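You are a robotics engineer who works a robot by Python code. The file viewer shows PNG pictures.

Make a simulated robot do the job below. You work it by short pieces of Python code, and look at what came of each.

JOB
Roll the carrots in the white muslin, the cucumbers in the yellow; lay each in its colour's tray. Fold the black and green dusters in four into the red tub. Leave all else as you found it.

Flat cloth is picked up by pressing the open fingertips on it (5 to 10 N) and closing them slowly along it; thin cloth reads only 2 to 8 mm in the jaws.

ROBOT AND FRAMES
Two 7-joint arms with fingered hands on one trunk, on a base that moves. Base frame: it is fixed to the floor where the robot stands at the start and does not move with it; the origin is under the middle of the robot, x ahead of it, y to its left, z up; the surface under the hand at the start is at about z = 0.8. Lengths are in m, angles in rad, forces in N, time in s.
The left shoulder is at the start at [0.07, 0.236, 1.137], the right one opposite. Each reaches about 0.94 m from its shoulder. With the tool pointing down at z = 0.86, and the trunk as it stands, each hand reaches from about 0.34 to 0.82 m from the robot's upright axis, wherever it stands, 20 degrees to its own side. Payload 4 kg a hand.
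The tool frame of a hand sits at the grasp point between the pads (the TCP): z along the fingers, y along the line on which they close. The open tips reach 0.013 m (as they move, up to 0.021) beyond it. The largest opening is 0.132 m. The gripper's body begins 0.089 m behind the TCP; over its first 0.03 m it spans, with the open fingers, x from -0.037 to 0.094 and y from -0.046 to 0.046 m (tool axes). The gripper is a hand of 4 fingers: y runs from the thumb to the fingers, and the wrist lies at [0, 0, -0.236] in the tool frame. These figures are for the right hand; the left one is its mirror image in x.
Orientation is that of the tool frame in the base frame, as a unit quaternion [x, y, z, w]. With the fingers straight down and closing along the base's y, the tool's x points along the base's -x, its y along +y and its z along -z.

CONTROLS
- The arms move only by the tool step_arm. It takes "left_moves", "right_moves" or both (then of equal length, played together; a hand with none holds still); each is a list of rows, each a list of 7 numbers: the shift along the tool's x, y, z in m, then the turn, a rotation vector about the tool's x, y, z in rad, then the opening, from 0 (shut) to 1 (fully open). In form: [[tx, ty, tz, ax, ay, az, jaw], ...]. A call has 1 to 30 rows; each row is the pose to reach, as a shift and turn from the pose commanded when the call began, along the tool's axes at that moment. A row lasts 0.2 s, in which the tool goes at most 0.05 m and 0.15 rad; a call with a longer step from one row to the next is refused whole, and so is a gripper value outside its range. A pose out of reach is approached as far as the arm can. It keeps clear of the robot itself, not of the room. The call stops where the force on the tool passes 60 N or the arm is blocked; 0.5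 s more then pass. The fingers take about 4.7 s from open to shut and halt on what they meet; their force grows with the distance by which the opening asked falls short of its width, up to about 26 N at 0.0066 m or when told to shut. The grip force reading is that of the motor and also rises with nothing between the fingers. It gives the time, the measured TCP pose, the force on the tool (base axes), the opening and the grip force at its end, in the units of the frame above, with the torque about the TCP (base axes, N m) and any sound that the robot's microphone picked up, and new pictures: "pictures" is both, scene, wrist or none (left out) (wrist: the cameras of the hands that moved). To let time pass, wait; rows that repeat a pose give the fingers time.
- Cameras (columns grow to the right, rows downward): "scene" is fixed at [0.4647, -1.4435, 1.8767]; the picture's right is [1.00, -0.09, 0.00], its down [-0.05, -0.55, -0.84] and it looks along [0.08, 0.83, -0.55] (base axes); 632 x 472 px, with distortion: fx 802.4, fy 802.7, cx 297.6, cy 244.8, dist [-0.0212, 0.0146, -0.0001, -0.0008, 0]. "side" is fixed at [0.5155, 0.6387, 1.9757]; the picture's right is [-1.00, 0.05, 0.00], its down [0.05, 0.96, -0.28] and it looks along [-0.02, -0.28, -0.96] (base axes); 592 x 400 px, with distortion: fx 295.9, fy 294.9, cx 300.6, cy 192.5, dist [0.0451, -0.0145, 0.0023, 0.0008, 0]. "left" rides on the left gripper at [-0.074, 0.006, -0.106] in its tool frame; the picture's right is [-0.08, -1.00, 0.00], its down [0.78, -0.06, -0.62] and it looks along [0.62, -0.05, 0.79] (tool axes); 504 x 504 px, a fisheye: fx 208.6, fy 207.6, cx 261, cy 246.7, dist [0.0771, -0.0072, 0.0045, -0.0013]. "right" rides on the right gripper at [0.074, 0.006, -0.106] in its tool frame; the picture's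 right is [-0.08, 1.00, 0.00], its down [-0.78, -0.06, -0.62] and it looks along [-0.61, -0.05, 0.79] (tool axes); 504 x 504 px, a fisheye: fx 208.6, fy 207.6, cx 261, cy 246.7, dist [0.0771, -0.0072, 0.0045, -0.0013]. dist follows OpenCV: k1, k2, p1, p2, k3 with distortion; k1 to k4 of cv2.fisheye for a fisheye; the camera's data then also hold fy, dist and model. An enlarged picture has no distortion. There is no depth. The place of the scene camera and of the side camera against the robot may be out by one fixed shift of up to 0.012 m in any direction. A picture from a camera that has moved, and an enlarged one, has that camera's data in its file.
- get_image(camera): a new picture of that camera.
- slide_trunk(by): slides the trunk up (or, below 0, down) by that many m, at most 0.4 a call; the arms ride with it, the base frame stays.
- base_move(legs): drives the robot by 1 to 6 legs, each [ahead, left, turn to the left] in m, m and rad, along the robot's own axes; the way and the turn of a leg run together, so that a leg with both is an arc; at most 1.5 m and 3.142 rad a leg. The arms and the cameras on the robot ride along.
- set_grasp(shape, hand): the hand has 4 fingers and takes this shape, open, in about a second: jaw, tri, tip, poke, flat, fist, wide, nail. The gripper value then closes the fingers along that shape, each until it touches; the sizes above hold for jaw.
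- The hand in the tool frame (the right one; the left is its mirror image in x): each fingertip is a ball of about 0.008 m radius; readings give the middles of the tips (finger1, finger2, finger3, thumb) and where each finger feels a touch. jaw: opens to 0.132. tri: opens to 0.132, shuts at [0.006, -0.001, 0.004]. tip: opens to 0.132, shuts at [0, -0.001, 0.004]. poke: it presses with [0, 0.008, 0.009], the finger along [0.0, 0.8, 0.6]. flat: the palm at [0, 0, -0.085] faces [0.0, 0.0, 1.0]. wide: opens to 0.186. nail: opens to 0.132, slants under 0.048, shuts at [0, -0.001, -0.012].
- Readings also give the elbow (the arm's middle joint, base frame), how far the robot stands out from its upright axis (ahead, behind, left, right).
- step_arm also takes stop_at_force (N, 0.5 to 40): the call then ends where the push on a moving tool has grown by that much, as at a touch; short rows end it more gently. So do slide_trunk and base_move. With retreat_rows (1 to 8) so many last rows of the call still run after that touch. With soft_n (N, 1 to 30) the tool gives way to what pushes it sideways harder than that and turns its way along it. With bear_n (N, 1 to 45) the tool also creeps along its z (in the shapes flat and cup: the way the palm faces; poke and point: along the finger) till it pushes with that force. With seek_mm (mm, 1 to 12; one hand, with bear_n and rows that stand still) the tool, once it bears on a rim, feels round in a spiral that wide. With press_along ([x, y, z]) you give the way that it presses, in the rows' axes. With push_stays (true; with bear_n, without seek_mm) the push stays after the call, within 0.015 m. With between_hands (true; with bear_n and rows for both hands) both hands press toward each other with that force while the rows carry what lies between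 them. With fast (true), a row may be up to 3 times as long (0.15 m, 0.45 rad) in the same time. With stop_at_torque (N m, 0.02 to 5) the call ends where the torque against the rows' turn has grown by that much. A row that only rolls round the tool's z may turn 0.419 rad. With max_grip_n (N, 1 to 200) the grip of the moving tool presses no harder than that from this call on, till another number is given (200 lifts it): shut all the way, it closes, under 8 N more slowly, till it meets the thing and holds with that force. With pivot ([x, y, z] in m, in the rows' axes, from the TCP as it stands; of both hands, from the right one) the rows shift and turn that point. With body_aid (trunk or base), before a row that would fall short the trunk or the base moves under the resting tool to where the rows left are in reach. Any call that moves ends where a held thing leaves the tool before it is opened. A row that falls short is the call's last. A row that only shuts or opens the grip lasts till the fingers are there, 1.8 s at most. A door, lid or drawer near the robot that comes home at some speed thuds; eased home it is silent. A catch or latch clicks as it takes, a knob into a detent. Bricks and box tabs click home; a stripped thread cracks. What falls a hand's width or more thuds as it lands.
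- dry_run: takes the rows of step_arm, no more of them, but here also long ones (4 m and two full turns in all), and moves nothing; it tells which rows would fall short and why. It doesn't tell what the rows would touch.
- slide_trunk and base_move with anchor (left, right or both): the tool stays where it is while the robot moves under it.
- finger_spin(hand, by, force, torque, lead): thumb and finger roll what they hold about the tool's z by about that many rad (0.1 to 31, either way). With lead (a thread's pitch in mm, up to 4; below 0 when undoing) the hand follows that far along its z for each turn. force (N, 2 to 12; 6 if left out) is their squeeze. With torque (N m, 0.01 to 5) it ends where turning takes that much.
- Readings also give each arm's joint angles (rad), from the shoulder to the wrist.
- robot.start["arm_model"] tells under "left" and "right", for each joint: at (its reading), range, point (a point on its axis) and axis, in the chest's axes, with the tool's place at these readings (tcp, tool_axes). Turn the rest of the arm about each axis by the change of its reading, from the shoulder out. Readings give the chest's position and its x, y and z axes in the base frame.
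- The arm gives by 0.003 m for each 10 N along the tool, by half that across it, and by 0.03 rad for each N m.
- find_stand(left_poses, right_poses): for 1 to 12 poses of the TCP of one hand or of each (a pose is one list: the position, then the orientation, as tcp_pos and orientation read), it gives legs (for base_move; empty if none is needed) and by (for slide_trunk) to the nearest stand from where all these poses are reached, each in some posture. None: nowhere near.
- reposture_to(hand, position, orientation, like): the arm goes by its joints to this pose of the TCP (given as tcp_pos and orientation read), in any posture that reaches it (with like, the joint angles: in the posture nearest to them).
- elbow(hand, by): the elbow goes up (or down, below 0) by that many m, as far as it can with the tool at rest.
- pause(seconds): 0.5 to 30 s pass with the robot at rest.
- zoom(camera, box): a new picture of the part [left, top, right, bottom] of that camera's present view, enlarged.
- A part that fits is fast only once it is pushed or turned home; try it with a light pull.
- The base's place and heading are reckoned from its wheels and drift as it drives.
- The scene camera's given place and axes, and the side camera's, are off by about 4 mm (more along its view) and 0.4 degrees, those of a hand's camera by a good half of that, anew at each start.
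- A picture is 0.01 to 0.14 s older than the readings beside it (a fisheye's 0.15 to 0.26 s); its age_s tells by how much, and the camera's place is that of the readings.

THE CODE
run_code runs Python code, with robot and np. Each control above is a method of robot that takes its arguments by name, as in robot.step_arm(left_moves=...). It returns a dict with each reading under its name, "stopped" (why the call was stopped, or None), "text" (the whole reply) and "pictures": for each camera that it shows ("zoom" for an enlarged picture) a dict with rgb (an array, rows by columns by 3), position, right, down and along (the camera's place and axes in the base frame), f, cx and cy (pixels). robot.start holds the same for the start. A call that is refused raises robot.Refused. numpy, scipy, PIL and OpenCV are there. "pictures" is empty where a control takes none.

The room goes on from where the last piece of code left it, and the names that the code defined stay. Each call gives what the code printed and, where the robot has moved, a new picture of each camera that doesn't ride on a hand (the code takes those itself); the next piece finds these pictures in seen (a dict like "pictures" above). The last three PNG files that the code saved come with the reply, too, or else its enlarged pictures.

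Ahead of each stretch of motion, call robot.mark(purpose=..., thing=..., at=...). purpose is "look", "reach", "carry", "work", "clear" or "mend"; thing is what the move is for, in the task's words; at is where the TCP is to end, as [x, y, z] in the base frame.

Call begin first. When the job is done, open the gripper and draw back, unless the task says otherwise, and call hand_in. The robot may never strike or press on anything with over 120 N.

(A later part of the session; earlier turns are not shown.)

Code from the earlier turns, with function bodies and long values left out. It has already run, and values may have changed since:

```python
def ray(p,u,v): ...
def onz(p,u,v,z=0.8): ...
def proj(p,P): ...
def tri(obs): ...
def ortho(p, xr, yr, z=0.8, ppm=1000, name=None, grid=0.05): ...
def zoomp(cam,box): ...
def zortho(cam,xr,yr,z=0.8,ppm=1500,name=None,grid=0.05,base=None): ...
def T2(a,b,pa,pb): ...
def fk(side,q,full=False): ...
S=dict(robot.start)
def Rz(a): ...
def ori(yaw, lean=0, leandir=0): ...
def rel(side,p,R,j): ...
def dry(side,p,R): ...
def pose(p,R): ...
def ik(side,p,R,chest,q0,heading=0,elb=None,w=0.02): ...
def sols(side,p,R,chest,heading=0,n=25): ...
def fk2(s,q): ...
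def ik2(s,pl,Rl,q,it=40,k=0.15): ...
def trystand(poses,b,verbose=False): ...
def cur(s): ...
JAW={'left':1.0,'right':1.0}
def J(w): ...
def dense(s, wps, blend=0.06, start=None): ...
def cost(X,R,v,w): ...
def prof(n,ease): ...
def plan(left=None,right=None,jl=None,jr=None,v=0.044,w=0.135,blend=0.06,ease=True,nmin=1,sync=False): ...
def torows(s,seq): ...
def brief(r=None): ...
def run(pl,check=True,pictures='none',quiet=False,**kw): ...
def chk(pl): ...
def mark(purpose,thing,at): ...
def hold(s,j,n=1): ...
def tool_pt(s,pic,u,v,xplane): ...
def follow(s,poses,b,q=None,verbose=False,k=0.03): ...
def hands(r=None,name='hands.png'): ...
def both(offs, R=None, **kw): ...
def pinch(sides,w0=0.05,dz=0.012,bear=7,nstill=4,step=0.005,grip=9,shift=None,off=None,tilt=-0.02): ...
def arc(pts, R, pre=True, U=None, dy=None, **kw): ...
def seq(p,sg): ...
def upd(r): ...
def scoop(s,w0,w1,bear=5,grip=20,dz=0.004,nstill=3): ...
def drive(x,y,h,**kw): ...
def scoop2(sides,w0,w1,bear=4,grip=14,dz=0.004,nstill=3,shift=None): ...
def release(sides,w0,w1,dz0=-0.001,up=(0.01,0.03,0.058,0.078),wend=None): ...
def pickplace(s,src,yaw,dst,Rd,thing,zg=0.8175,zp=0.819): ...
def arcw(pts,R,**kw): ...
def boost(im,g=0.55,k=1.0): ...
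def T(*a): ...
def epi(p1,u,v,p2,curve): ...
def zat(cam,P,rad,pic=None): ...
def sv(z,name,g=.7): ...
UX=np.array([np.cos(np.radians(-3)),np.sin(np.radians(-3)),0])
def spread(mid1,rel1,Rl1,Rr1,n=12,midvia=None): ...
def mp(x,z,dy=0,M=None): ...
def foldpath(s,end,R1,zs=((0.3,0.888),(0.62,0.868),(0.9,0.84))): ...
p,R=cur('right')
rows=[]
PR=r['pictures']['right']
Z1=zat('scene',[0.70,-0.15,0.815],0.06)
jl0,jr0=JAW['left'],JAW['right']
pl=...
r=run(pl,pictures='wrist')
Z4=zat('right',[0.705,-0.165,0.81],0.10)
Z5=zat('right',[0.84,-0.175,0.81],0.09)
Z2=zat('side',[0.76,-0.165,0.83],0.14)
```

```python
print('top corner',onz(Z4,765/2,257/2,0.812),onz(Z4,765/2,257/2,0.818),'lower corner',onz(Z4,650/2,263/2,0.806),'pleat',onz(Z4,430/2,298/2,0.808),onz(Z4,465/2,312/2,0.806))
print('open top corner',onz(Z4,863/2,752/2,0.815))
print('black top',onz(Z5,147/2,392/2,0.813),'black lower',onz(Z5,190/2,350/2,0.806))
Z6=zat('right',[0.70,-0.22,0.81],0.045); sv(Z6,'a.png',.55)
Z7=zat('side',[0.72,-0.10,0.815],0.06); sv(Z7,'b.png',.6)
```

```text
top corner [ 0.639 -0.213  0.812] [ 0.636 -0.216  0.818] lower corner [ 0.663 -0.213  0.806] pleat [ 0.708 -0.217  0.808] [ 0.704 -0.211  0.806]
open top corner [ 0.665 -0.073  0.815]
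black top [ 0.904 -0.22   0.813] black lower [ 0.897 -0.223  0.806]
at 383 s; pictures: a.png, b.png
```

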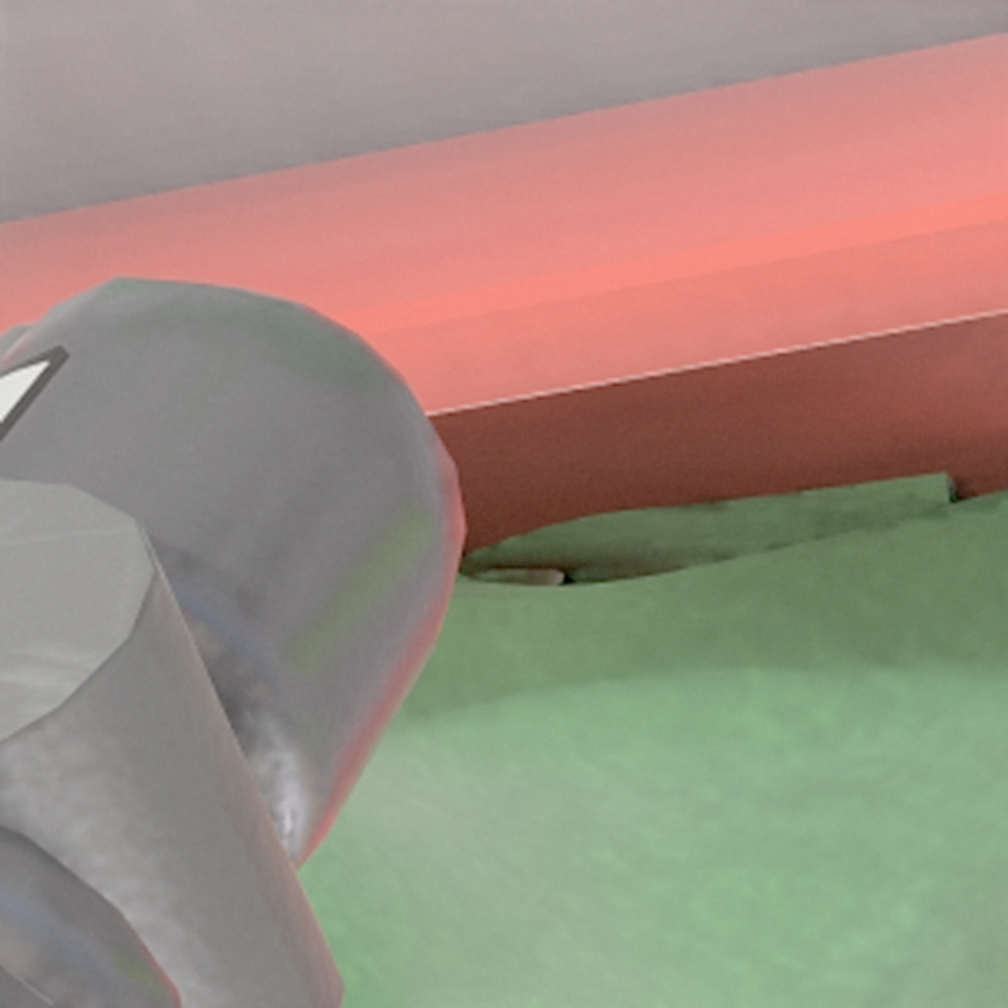

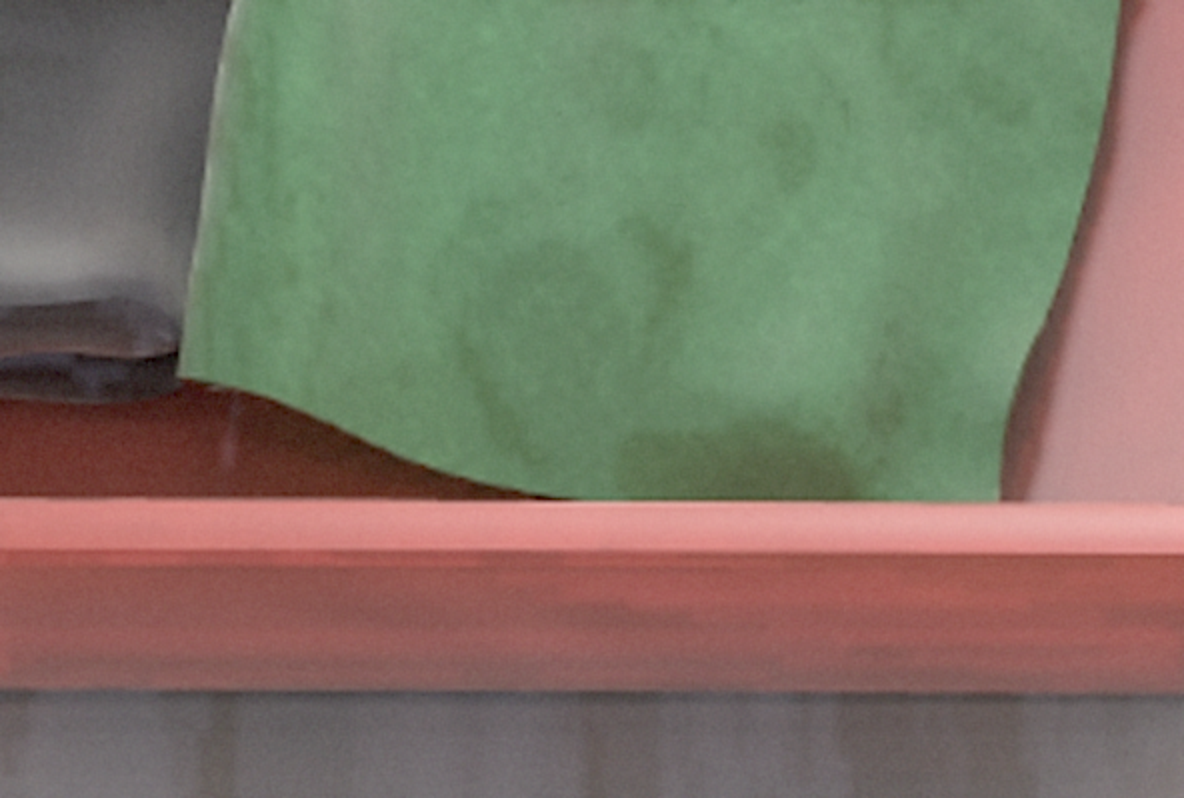

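```python
mark('look','green duster: its corners in the tub',[0.70,0.075,0.965])
pl=plan(right=[((0.70,0.075,0.965),ori(45,8,-90))])
r=run(pl,pictures='wrist')
PR=r['pictures']['right']; sv(PR,'c.png',.7)
Z6=zat('right',[0.715,-0.10,0.81],0.085); sv(Z6,'a.png',.6)
ortho(Z6,(0.62,0.82),(-0.20,-0.04),0.808,4500,'b.png',grid=0.02)
```

```text
t 386.1 stopped None base [0.1024, 0.1171, -0.05] chest z 1.3453
  left [0.489, 0.3307, 0.9757] F [-0.1, 0.5, 0.7] open 0.0994 grip 0.1 elb [0.4302, 0.599, 1.3739] q [1.752, 0.925, -2.035, 2.435, -1.265, -0.316, -0.112]
  right [0.7006, 0.0748, 0.9642] F [-0.1, -0.2, 0.3] open 0.0988 grip 0.0 elb [0.5069, -0.0769, 1.3689] q [1.684, -0.096, -2.089, 1.054, -1.286, 0.288, 0.318]
at 386 s; pictures: scene, side, c.png, a.png, b.png
```

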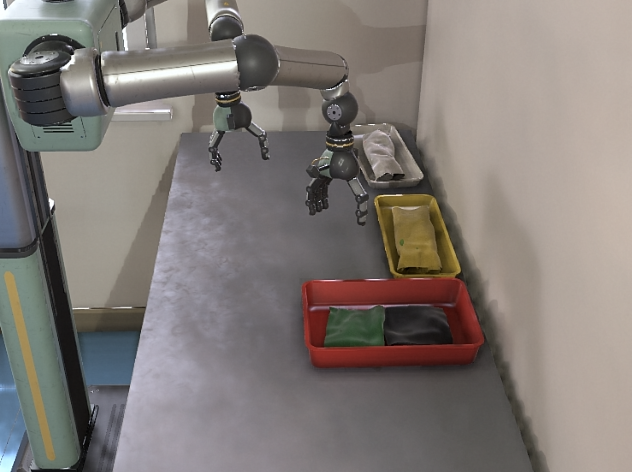

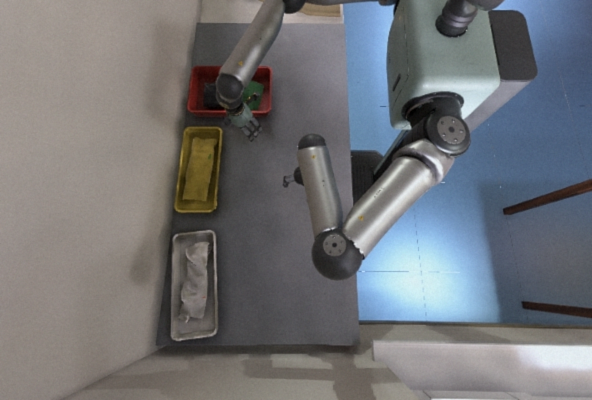

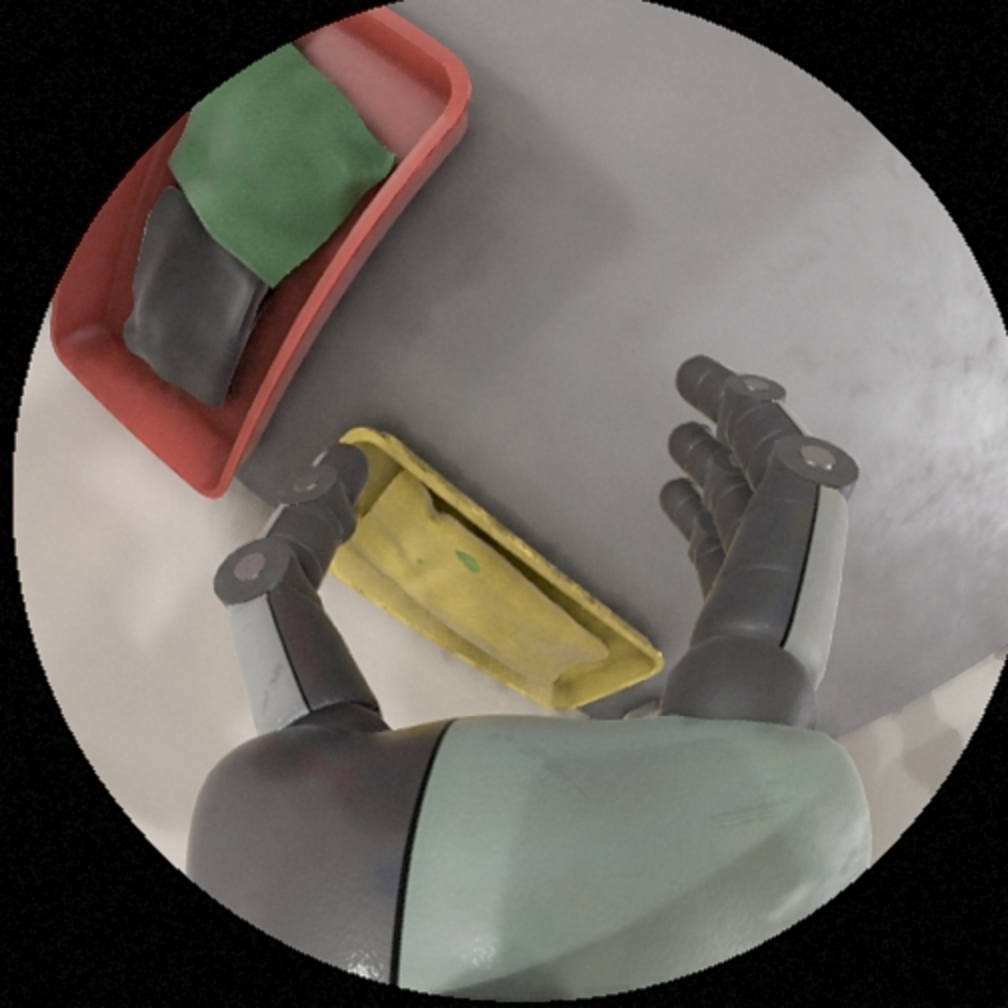

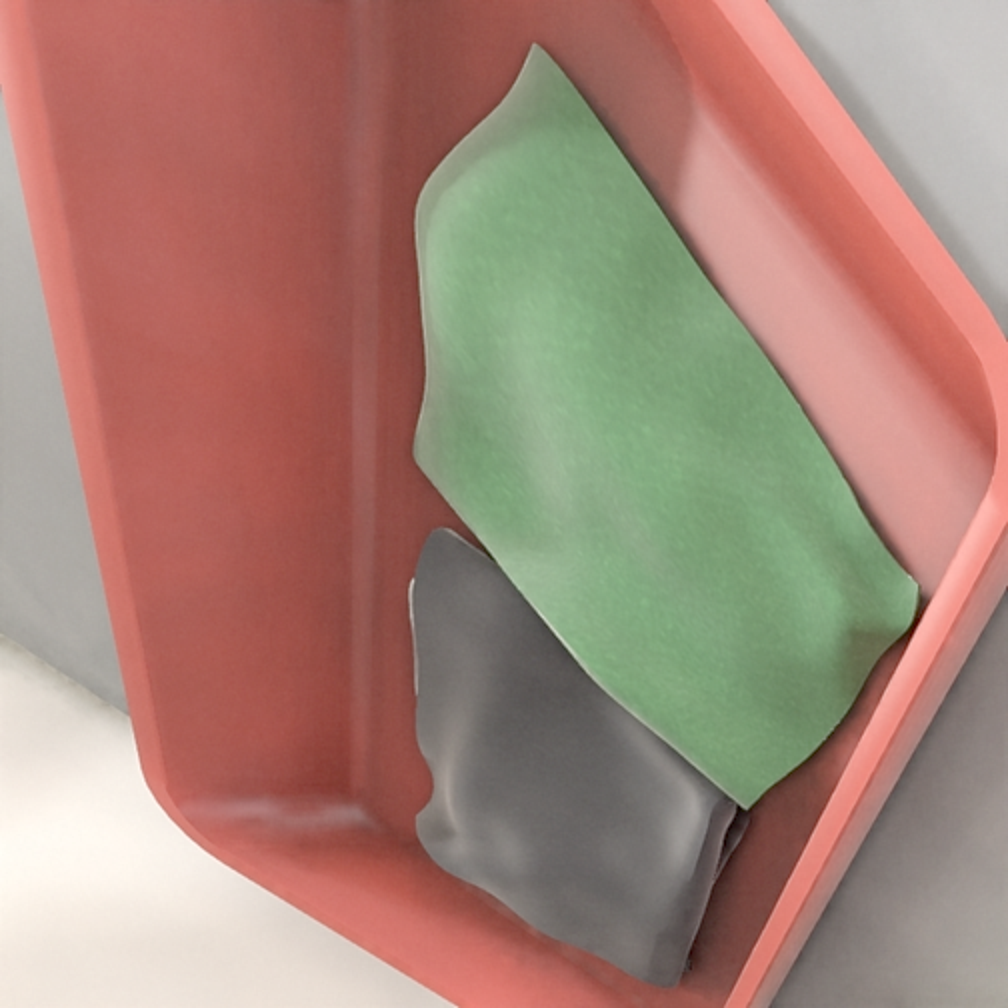

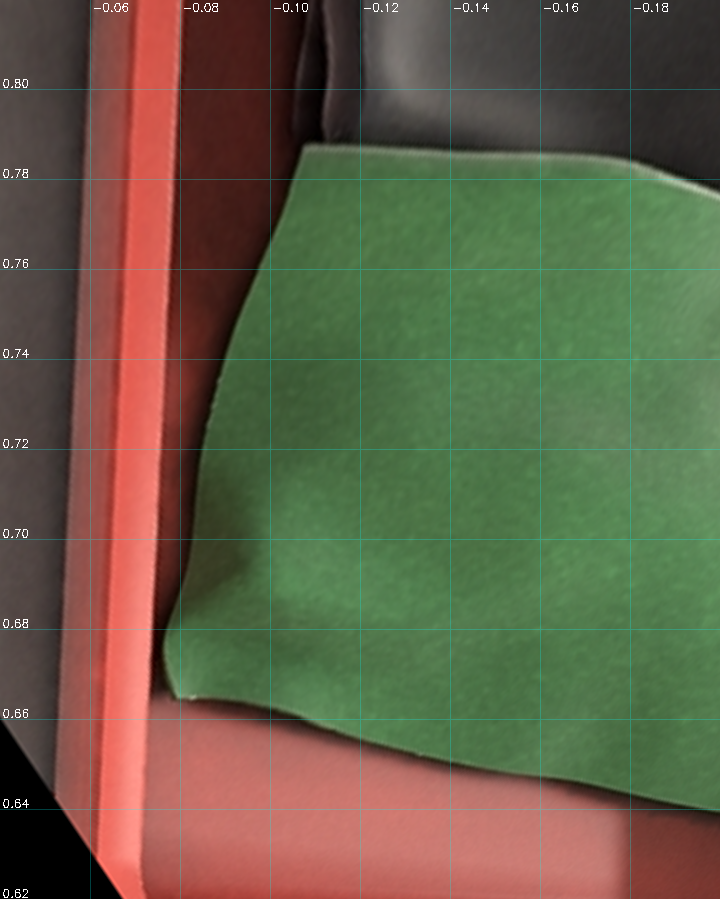

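```python
RM=ori(81)
tgt=(0.689,-0.152,0.842)
mark('mend','green duster: take its upper edge to redo the second fold',list(tgt))
j0=JAW['right']
pl=plan(right=[((0.692,-0.13,0.925),ori(78)),(tgt,RM)],jr=lambda f:j0+(J(0.041)-j0)*min(1,f*1.15),blend=0.06,nmin=13); print(len(pl['right']))
r=run(pl,pictures='wrist')
PR=r['pictures']['right']; sv(PR,'a.png',.7)
ortho(PR,(0.60,0.80),(-0.25,-0.05),0.809,4000,'b.png',grid=0.02); print(S['right_fingertips'])
```

```text
13
t 389.9 stopped None base [0.1024, 0.1171, -0.05] chest z 1.3468
  left [0.4894, 0.3303, 0.9758] F [-0.2, 0.5, 0.9] open 0.0994 grip 0.0 elb [0.4302, 0.599, 1.3739] q [1.749, 0.925, -2.037, 2.431, -1.264, -0.319, -0.117]
  right [0.6883, -0.1512, 0.8415] F [-0.4, 0.1, 0.1] open 0.0417 grip 0.0 elb [0.4779, -0.264, 1.3188] q [1.541, 0.449, -2.224, 1.248, -0.922, 0.169, -0.597]
[[0.0232, 0.0282, 0.0051], [0.0001, 0.0282, 0.0049], [-0.0227, 0.0277, 0.0047], [0.0001, -0.0314, 0.0036]]
at 390 s; pictures: scene, side, a.png, b.png
```

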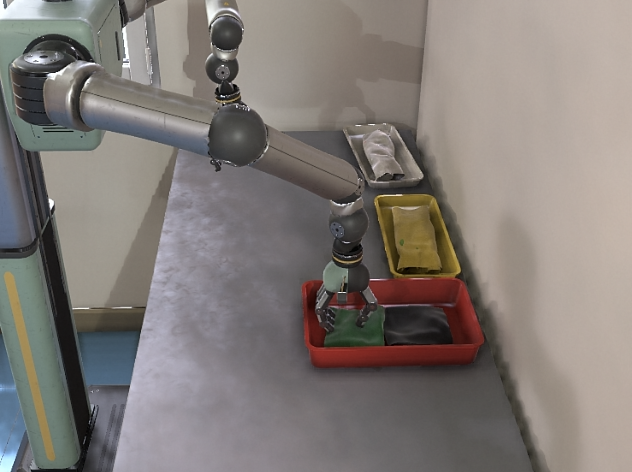

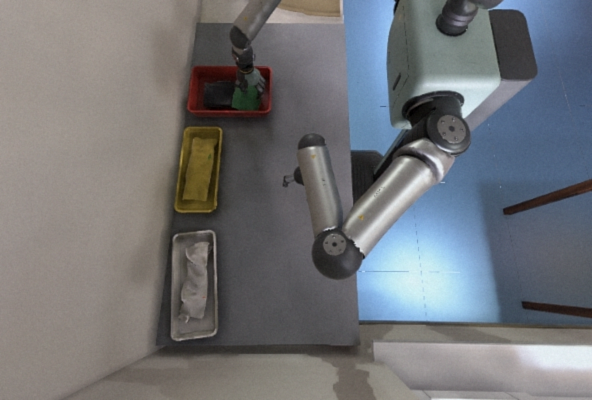

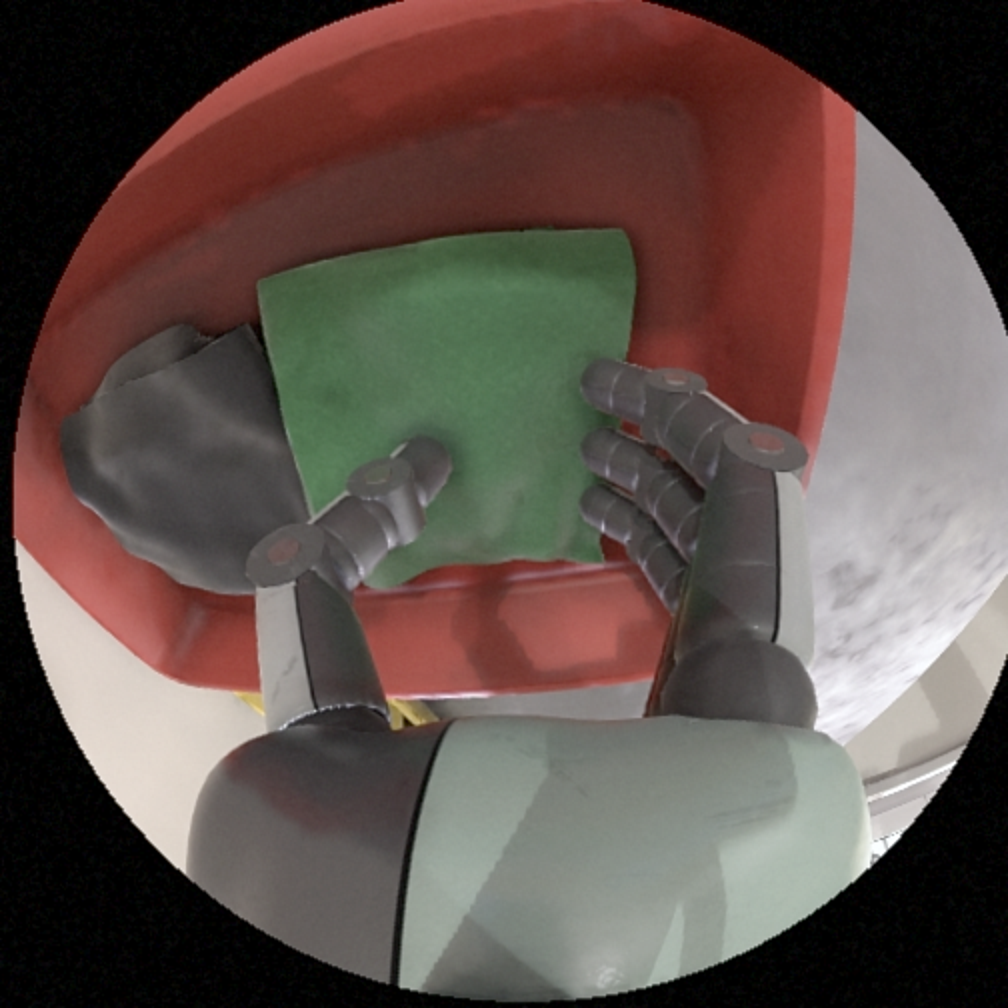

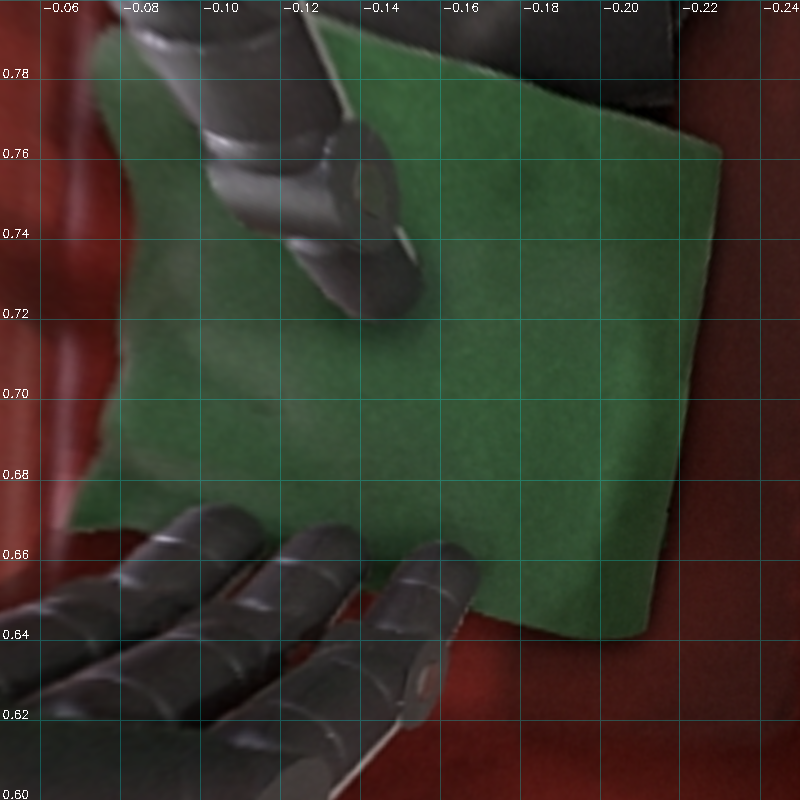

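```python
mark('mend','green duster: pinch its upper edge',[0.705,-0.154,0.82])
r=pinch(['right'],w0=0.041,dz=0.018,bear=7,nstill=5,shift={'right':-0.015},off={'right':(-0.002,-0.001)},tilt=0.05)
Z4=zat('right',cur('right')[0]+[0,-0.02,0],0.08); sv(Z4,'a.png',.7)
Z1=zat('scene',[0.70,-0.15,0.815],0.07); sv(Z1,'b.png',.8)
```

```text
t 393.4 stopped None base [0.1024, 0.1171, -0.05] chest z 1.347
  left [0.4888, 0.3303, 0.9761] F [-0.2, 0.5, 0.7] open 0.0994 grip 0.0 elb [0.4302, 0.599, 1.3739] q [1.749, 0.925, -2.037, 2.429, -1.262, -0.319, -0.119]
  right [0.7049, -0.1511, 0.8241] F [-1.9, 0.0, 7.6] open 0.0196 grip 9.2 elb [0.4802, -0.255, 1.304] q [1.496, 0.419, -2.224, 1.18, -0.874, 0.133, -0.614]
right [[0.0231, 0.0169, 0.0042], [-0.0005, 0.0161, 0.0051], [-0.0232, 0.0156, 0.0035], [0.0002, -0.0147, 0.0015]]
at 394 s; pictures: scene, side, a.png, b.png
```

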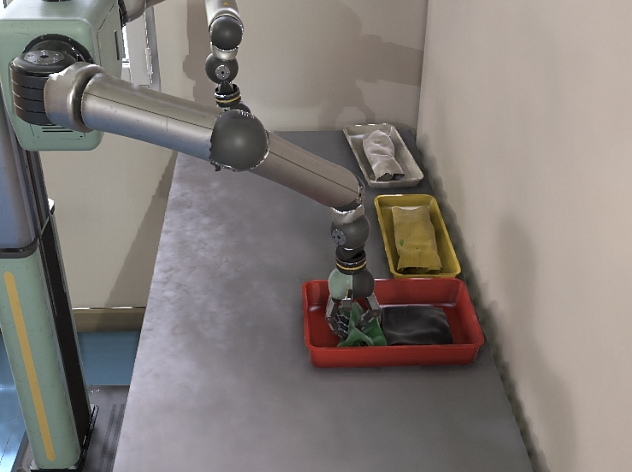

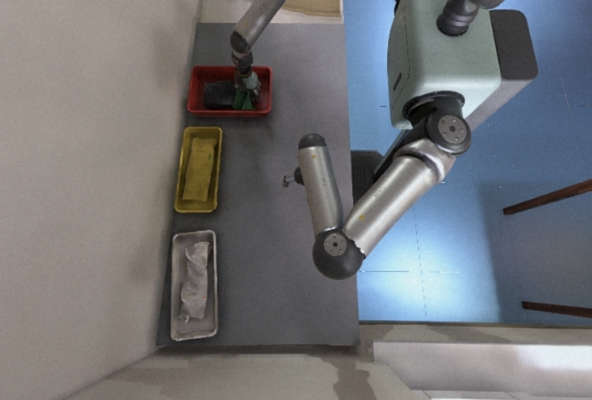

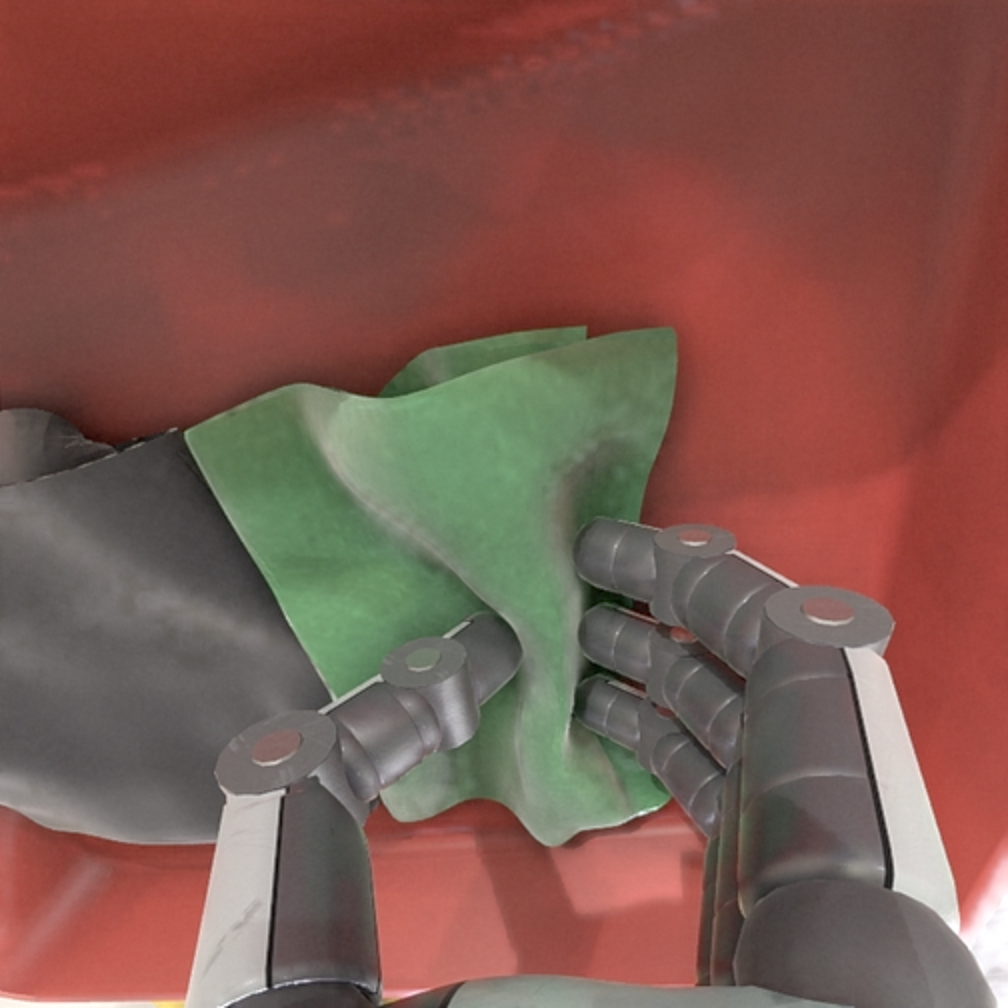

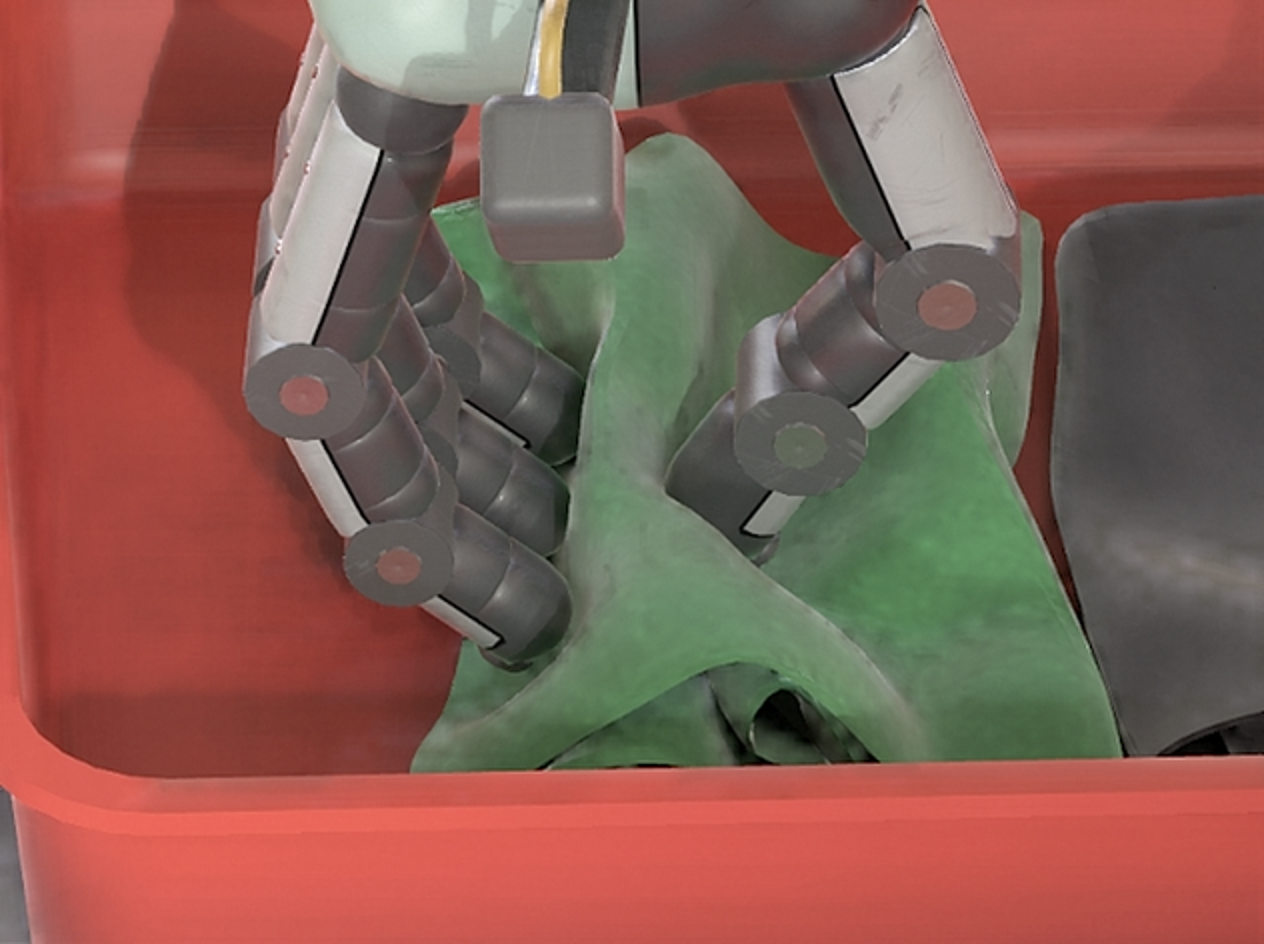

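```python
mark('mend','green duster: let the pleat hang out',[0.715,-0.152,0.955])
p,R0=cur('right')
pl=plan(right=[((0.715,-0.152,0.955),ori(86.5))],v=0.026)
pl['right']=[(p+[0,0,0.002],R0,0.0),(p+[0,0,0.004],R0,0.0)]+pl['right']; print(len(pl['right']))
r=run(pl); print(S['right_fingertips'])
Z2=zat('side',[0.715,-0.15,0.89],0.10); sv(Z2,'a.png',.7)
Z1=zat('scene',[0.715,-0.16,0.89],0.085); sv(Z1,'b.png',.8)
Z4=zat('right',[0.715,-0.16,0.92],0.08); sv(Z4,'c.png',.8)
```

```text
9
t 396.7 stopped None base [0.1024, 0.1171, -0.05] chest z 1.3468
  left [0.4893, 0.33, 0.976] F [-0.5, 0.7, 0.6] open 0.0994 grip 0.1 elb [0.4302, 0.599, 1.3739] q [1.749, 0.925, -2.037, 2.431, -1.264, -0.319, -0.117]
  right [0.7144, -0.153, 0.9516] F [0.0, 0.0, -0.3] open 0.0115 grip 8.9 elb [0.474, -0.2709, 1.382] q [1.735, 0.471, -2.18, 1.3, -1.084, 0.279, -0.707]
[[0.0227, 0.0115, 0.0037], [-0.0006, 0.0147, 0.0052], [-0.0233, 0.0107, 0.0043], [0.0001, -0.0107, 0.0018]]
at 397 s; pictures: scene, side, a.png, b.png, c.png
```

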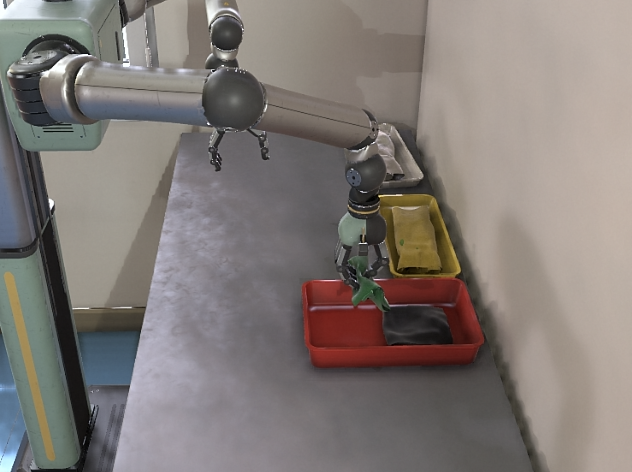

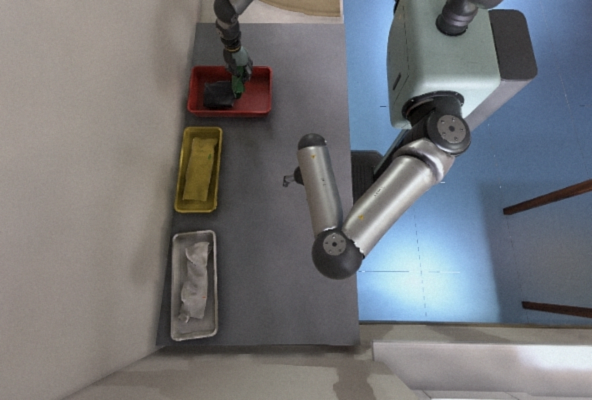

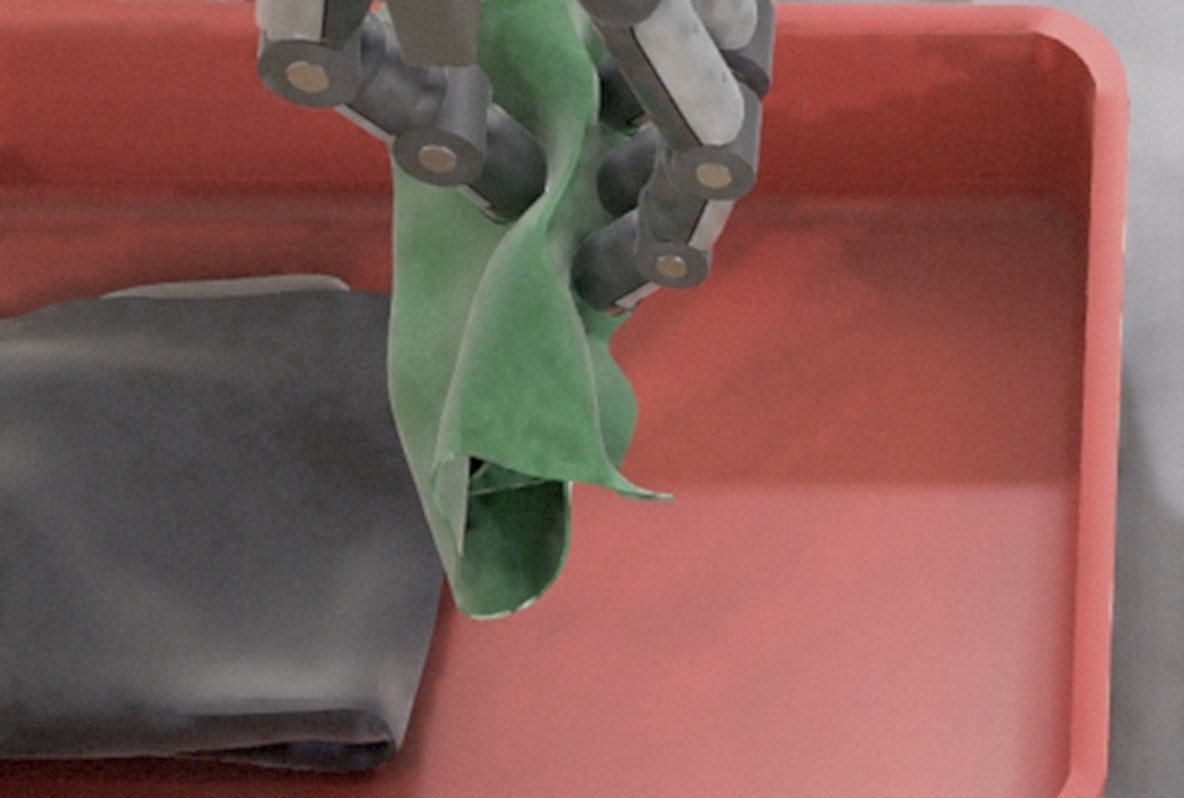

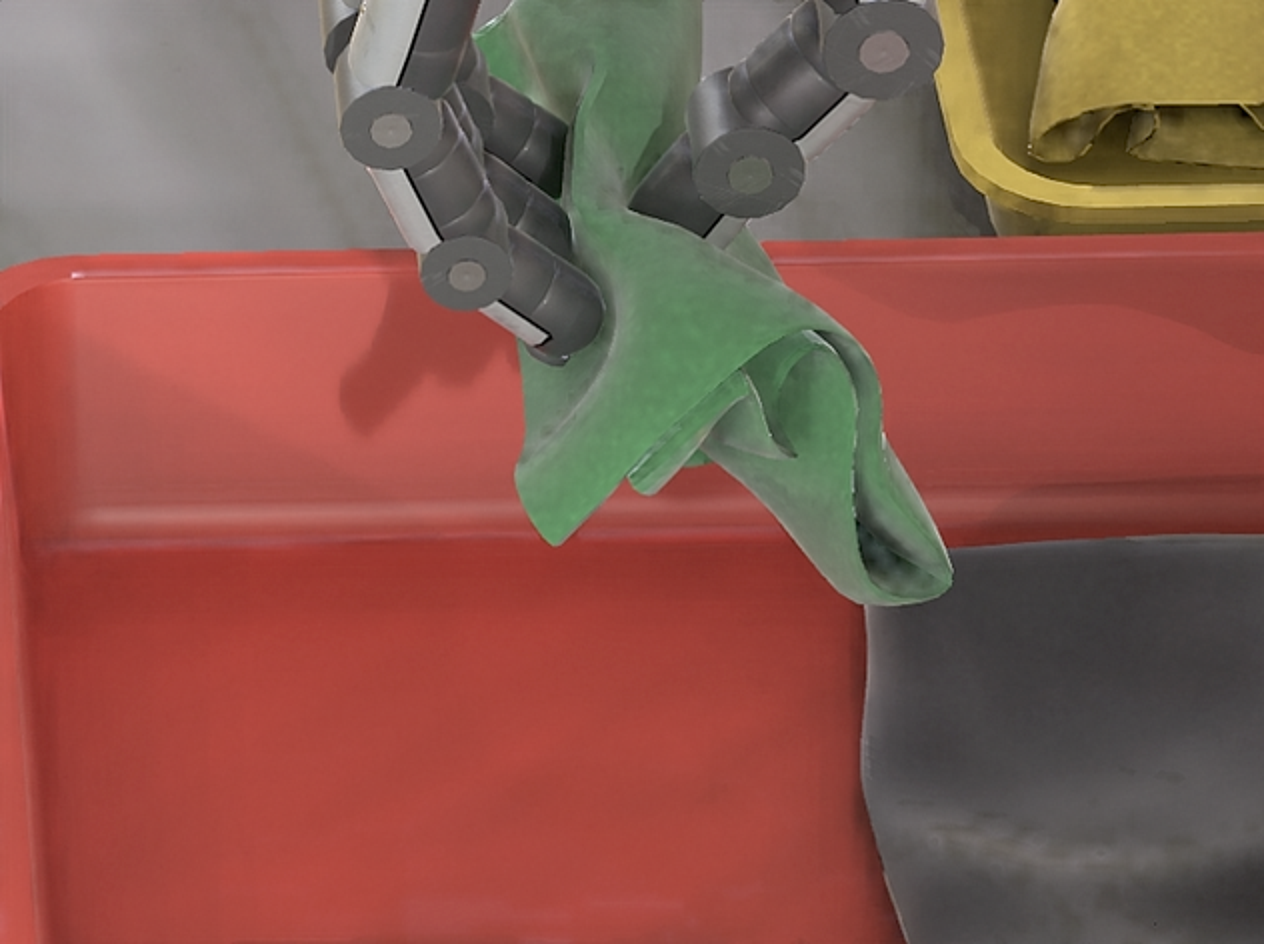

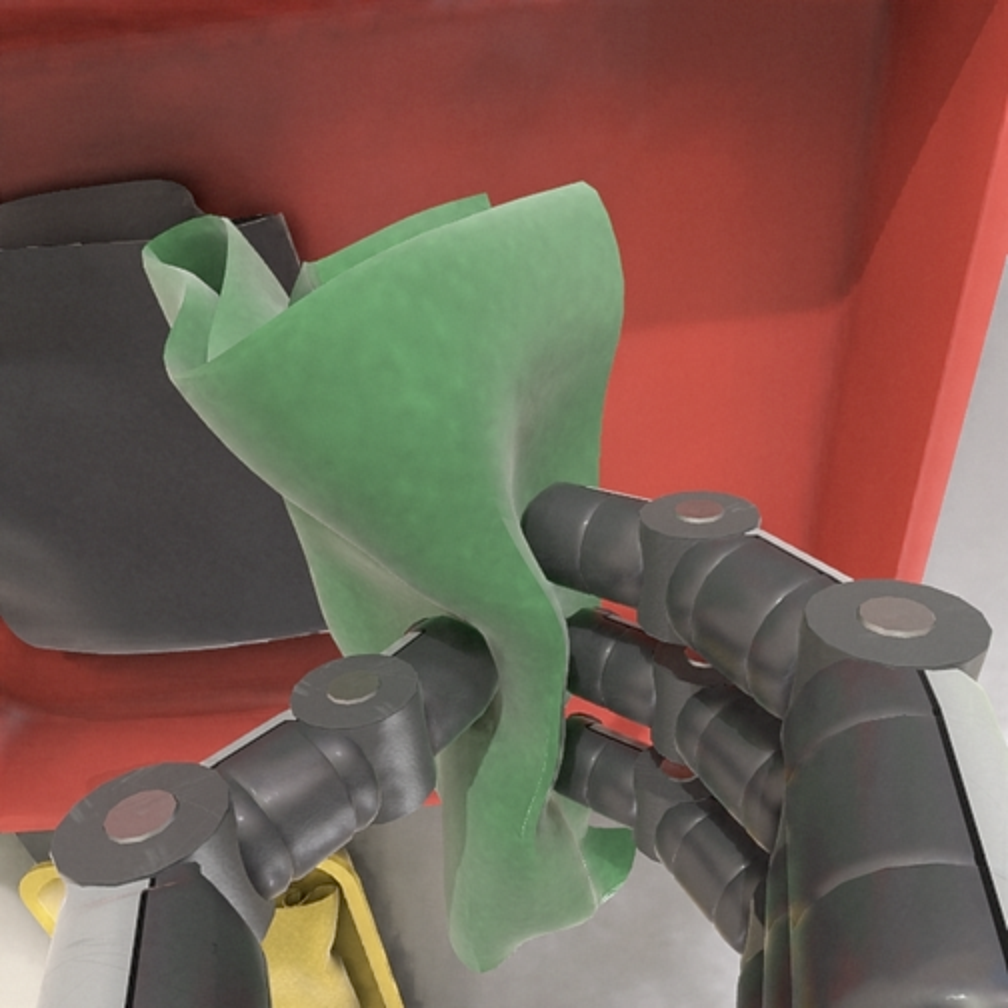

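```python
Z2=zat('side',[0.70,-0.10,0.92],0.05); sv(Z2,'a.png',.65)
Z4=zat('right',[0.70,-0.09,0.93],0.05); sv(Z4,'c.png',.7)
Z1=zat('scene',[0.70,-0.10,0.935],0.05); sv(Z1,'b.png',.7)
```

```text
at 397 s; pictures: a.png, c.png, b.png
```

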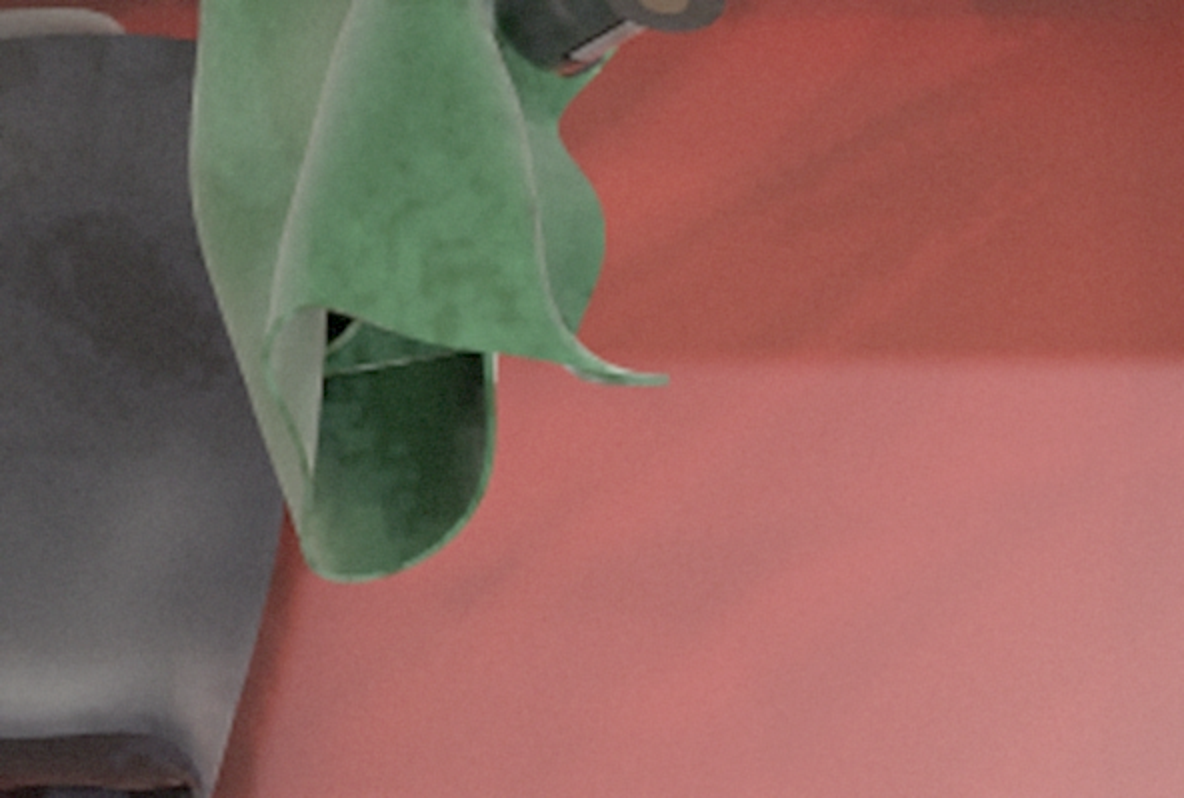

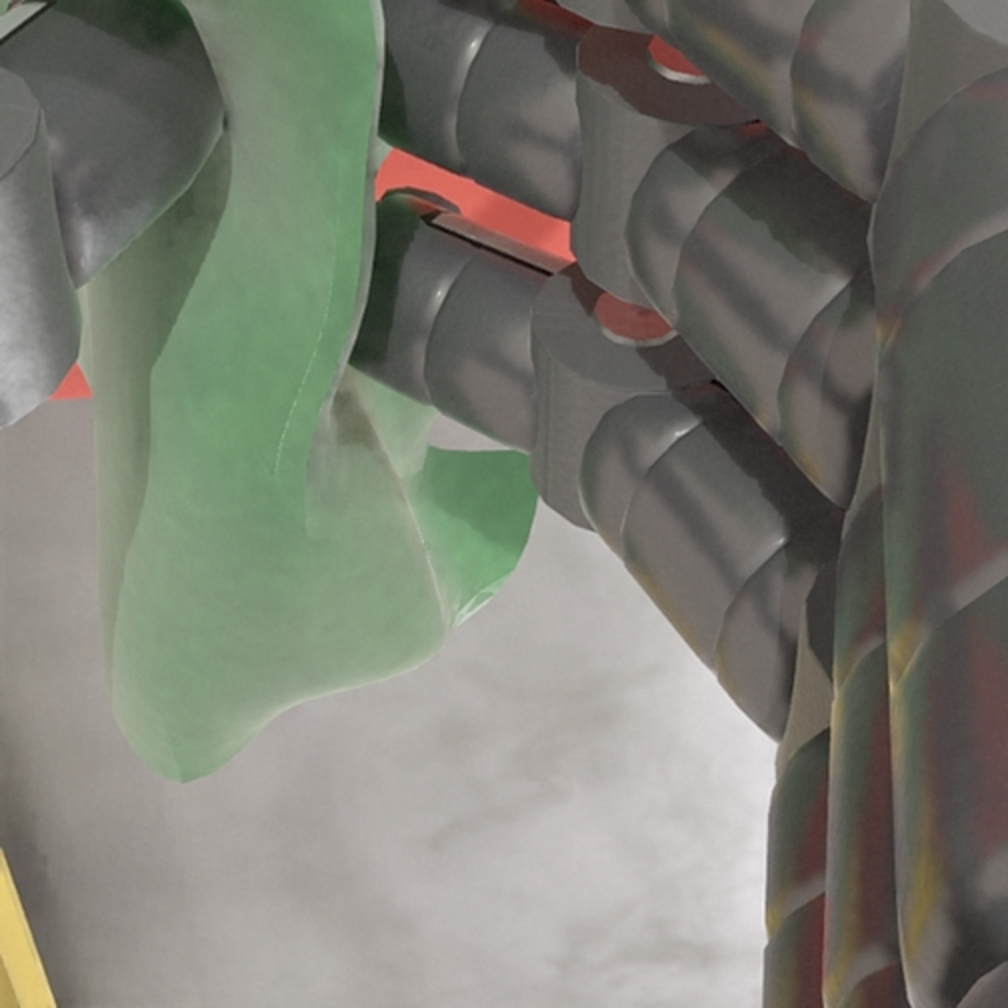

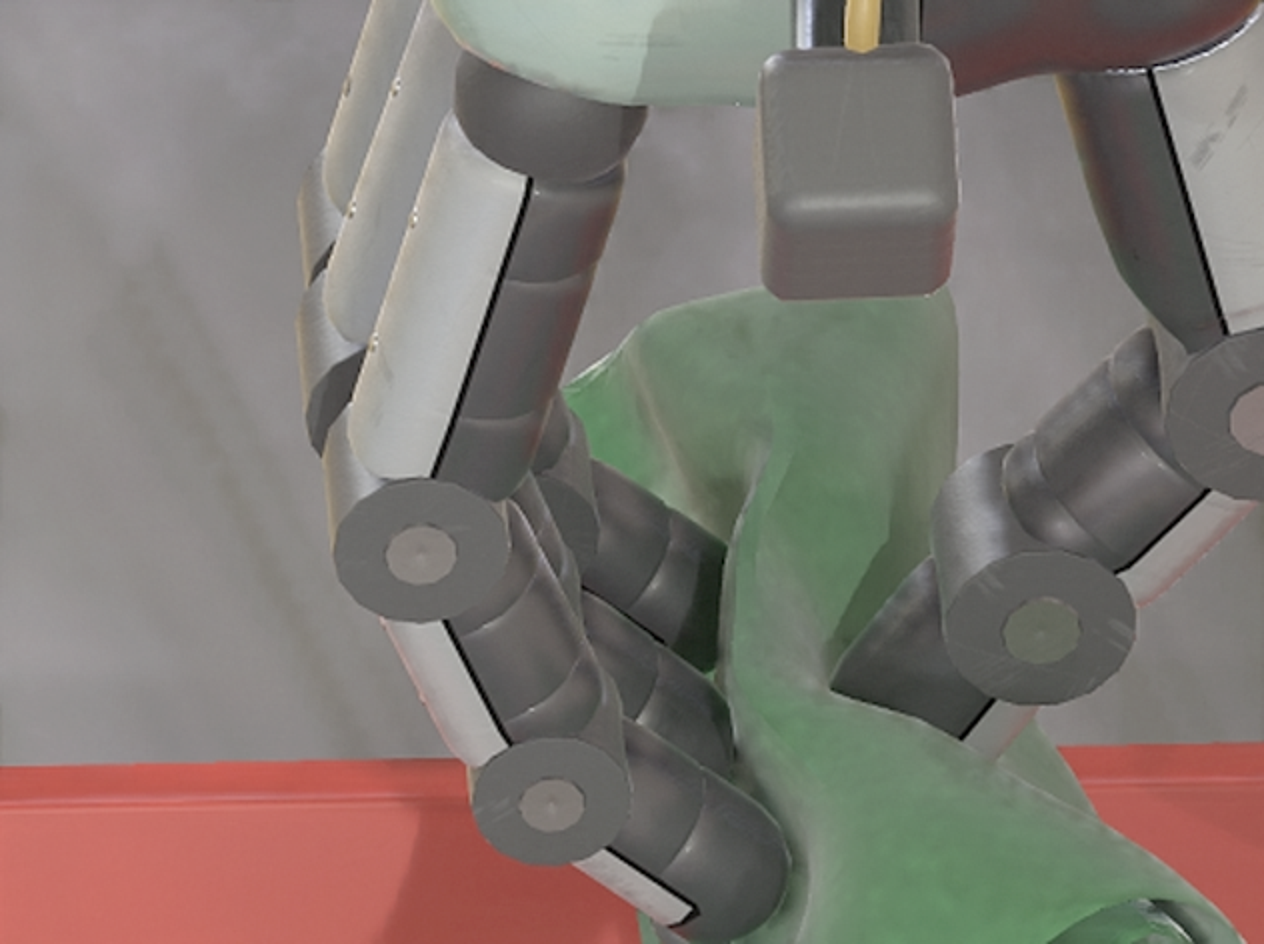

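```python
brief()
```

```text
t 396.7 stopped None base [0.1024, 0.1171, -0.05] chest z 1.3468
  left [0.4893, 0.33, 0.976] F [-0.5, 0.7, 0.6] open 0.0994 grip 0.1 elb [0.4302, 0.599, 1.3739] q [1.749, 0.925, -2.037, 2.431, -1.264, -0.319, -0.117]
  right [0.7144, -0.153, 0.9516] F [0.0, 0.0, -0.3] open 0.0115 grip 8.9 elb [0.474, -0.2709, 1.382] q [1.735, 0.471, -2.18, 1.3, -1.084, 0.279, -0.707]
at 397 s; pictures: none, as the robot has not moved
```

```python
pc=np.array([0.715,-0.14,0.925])
zs_=zat('scene',pc,0.12); sv(zs_,'a.png')
zd_=zat('side',pc,0.16); sv(zd_,'b.png')
P=hands(name='c.png')
```

```text
at 397 s; pictures: a.png, b.png, c.png
```

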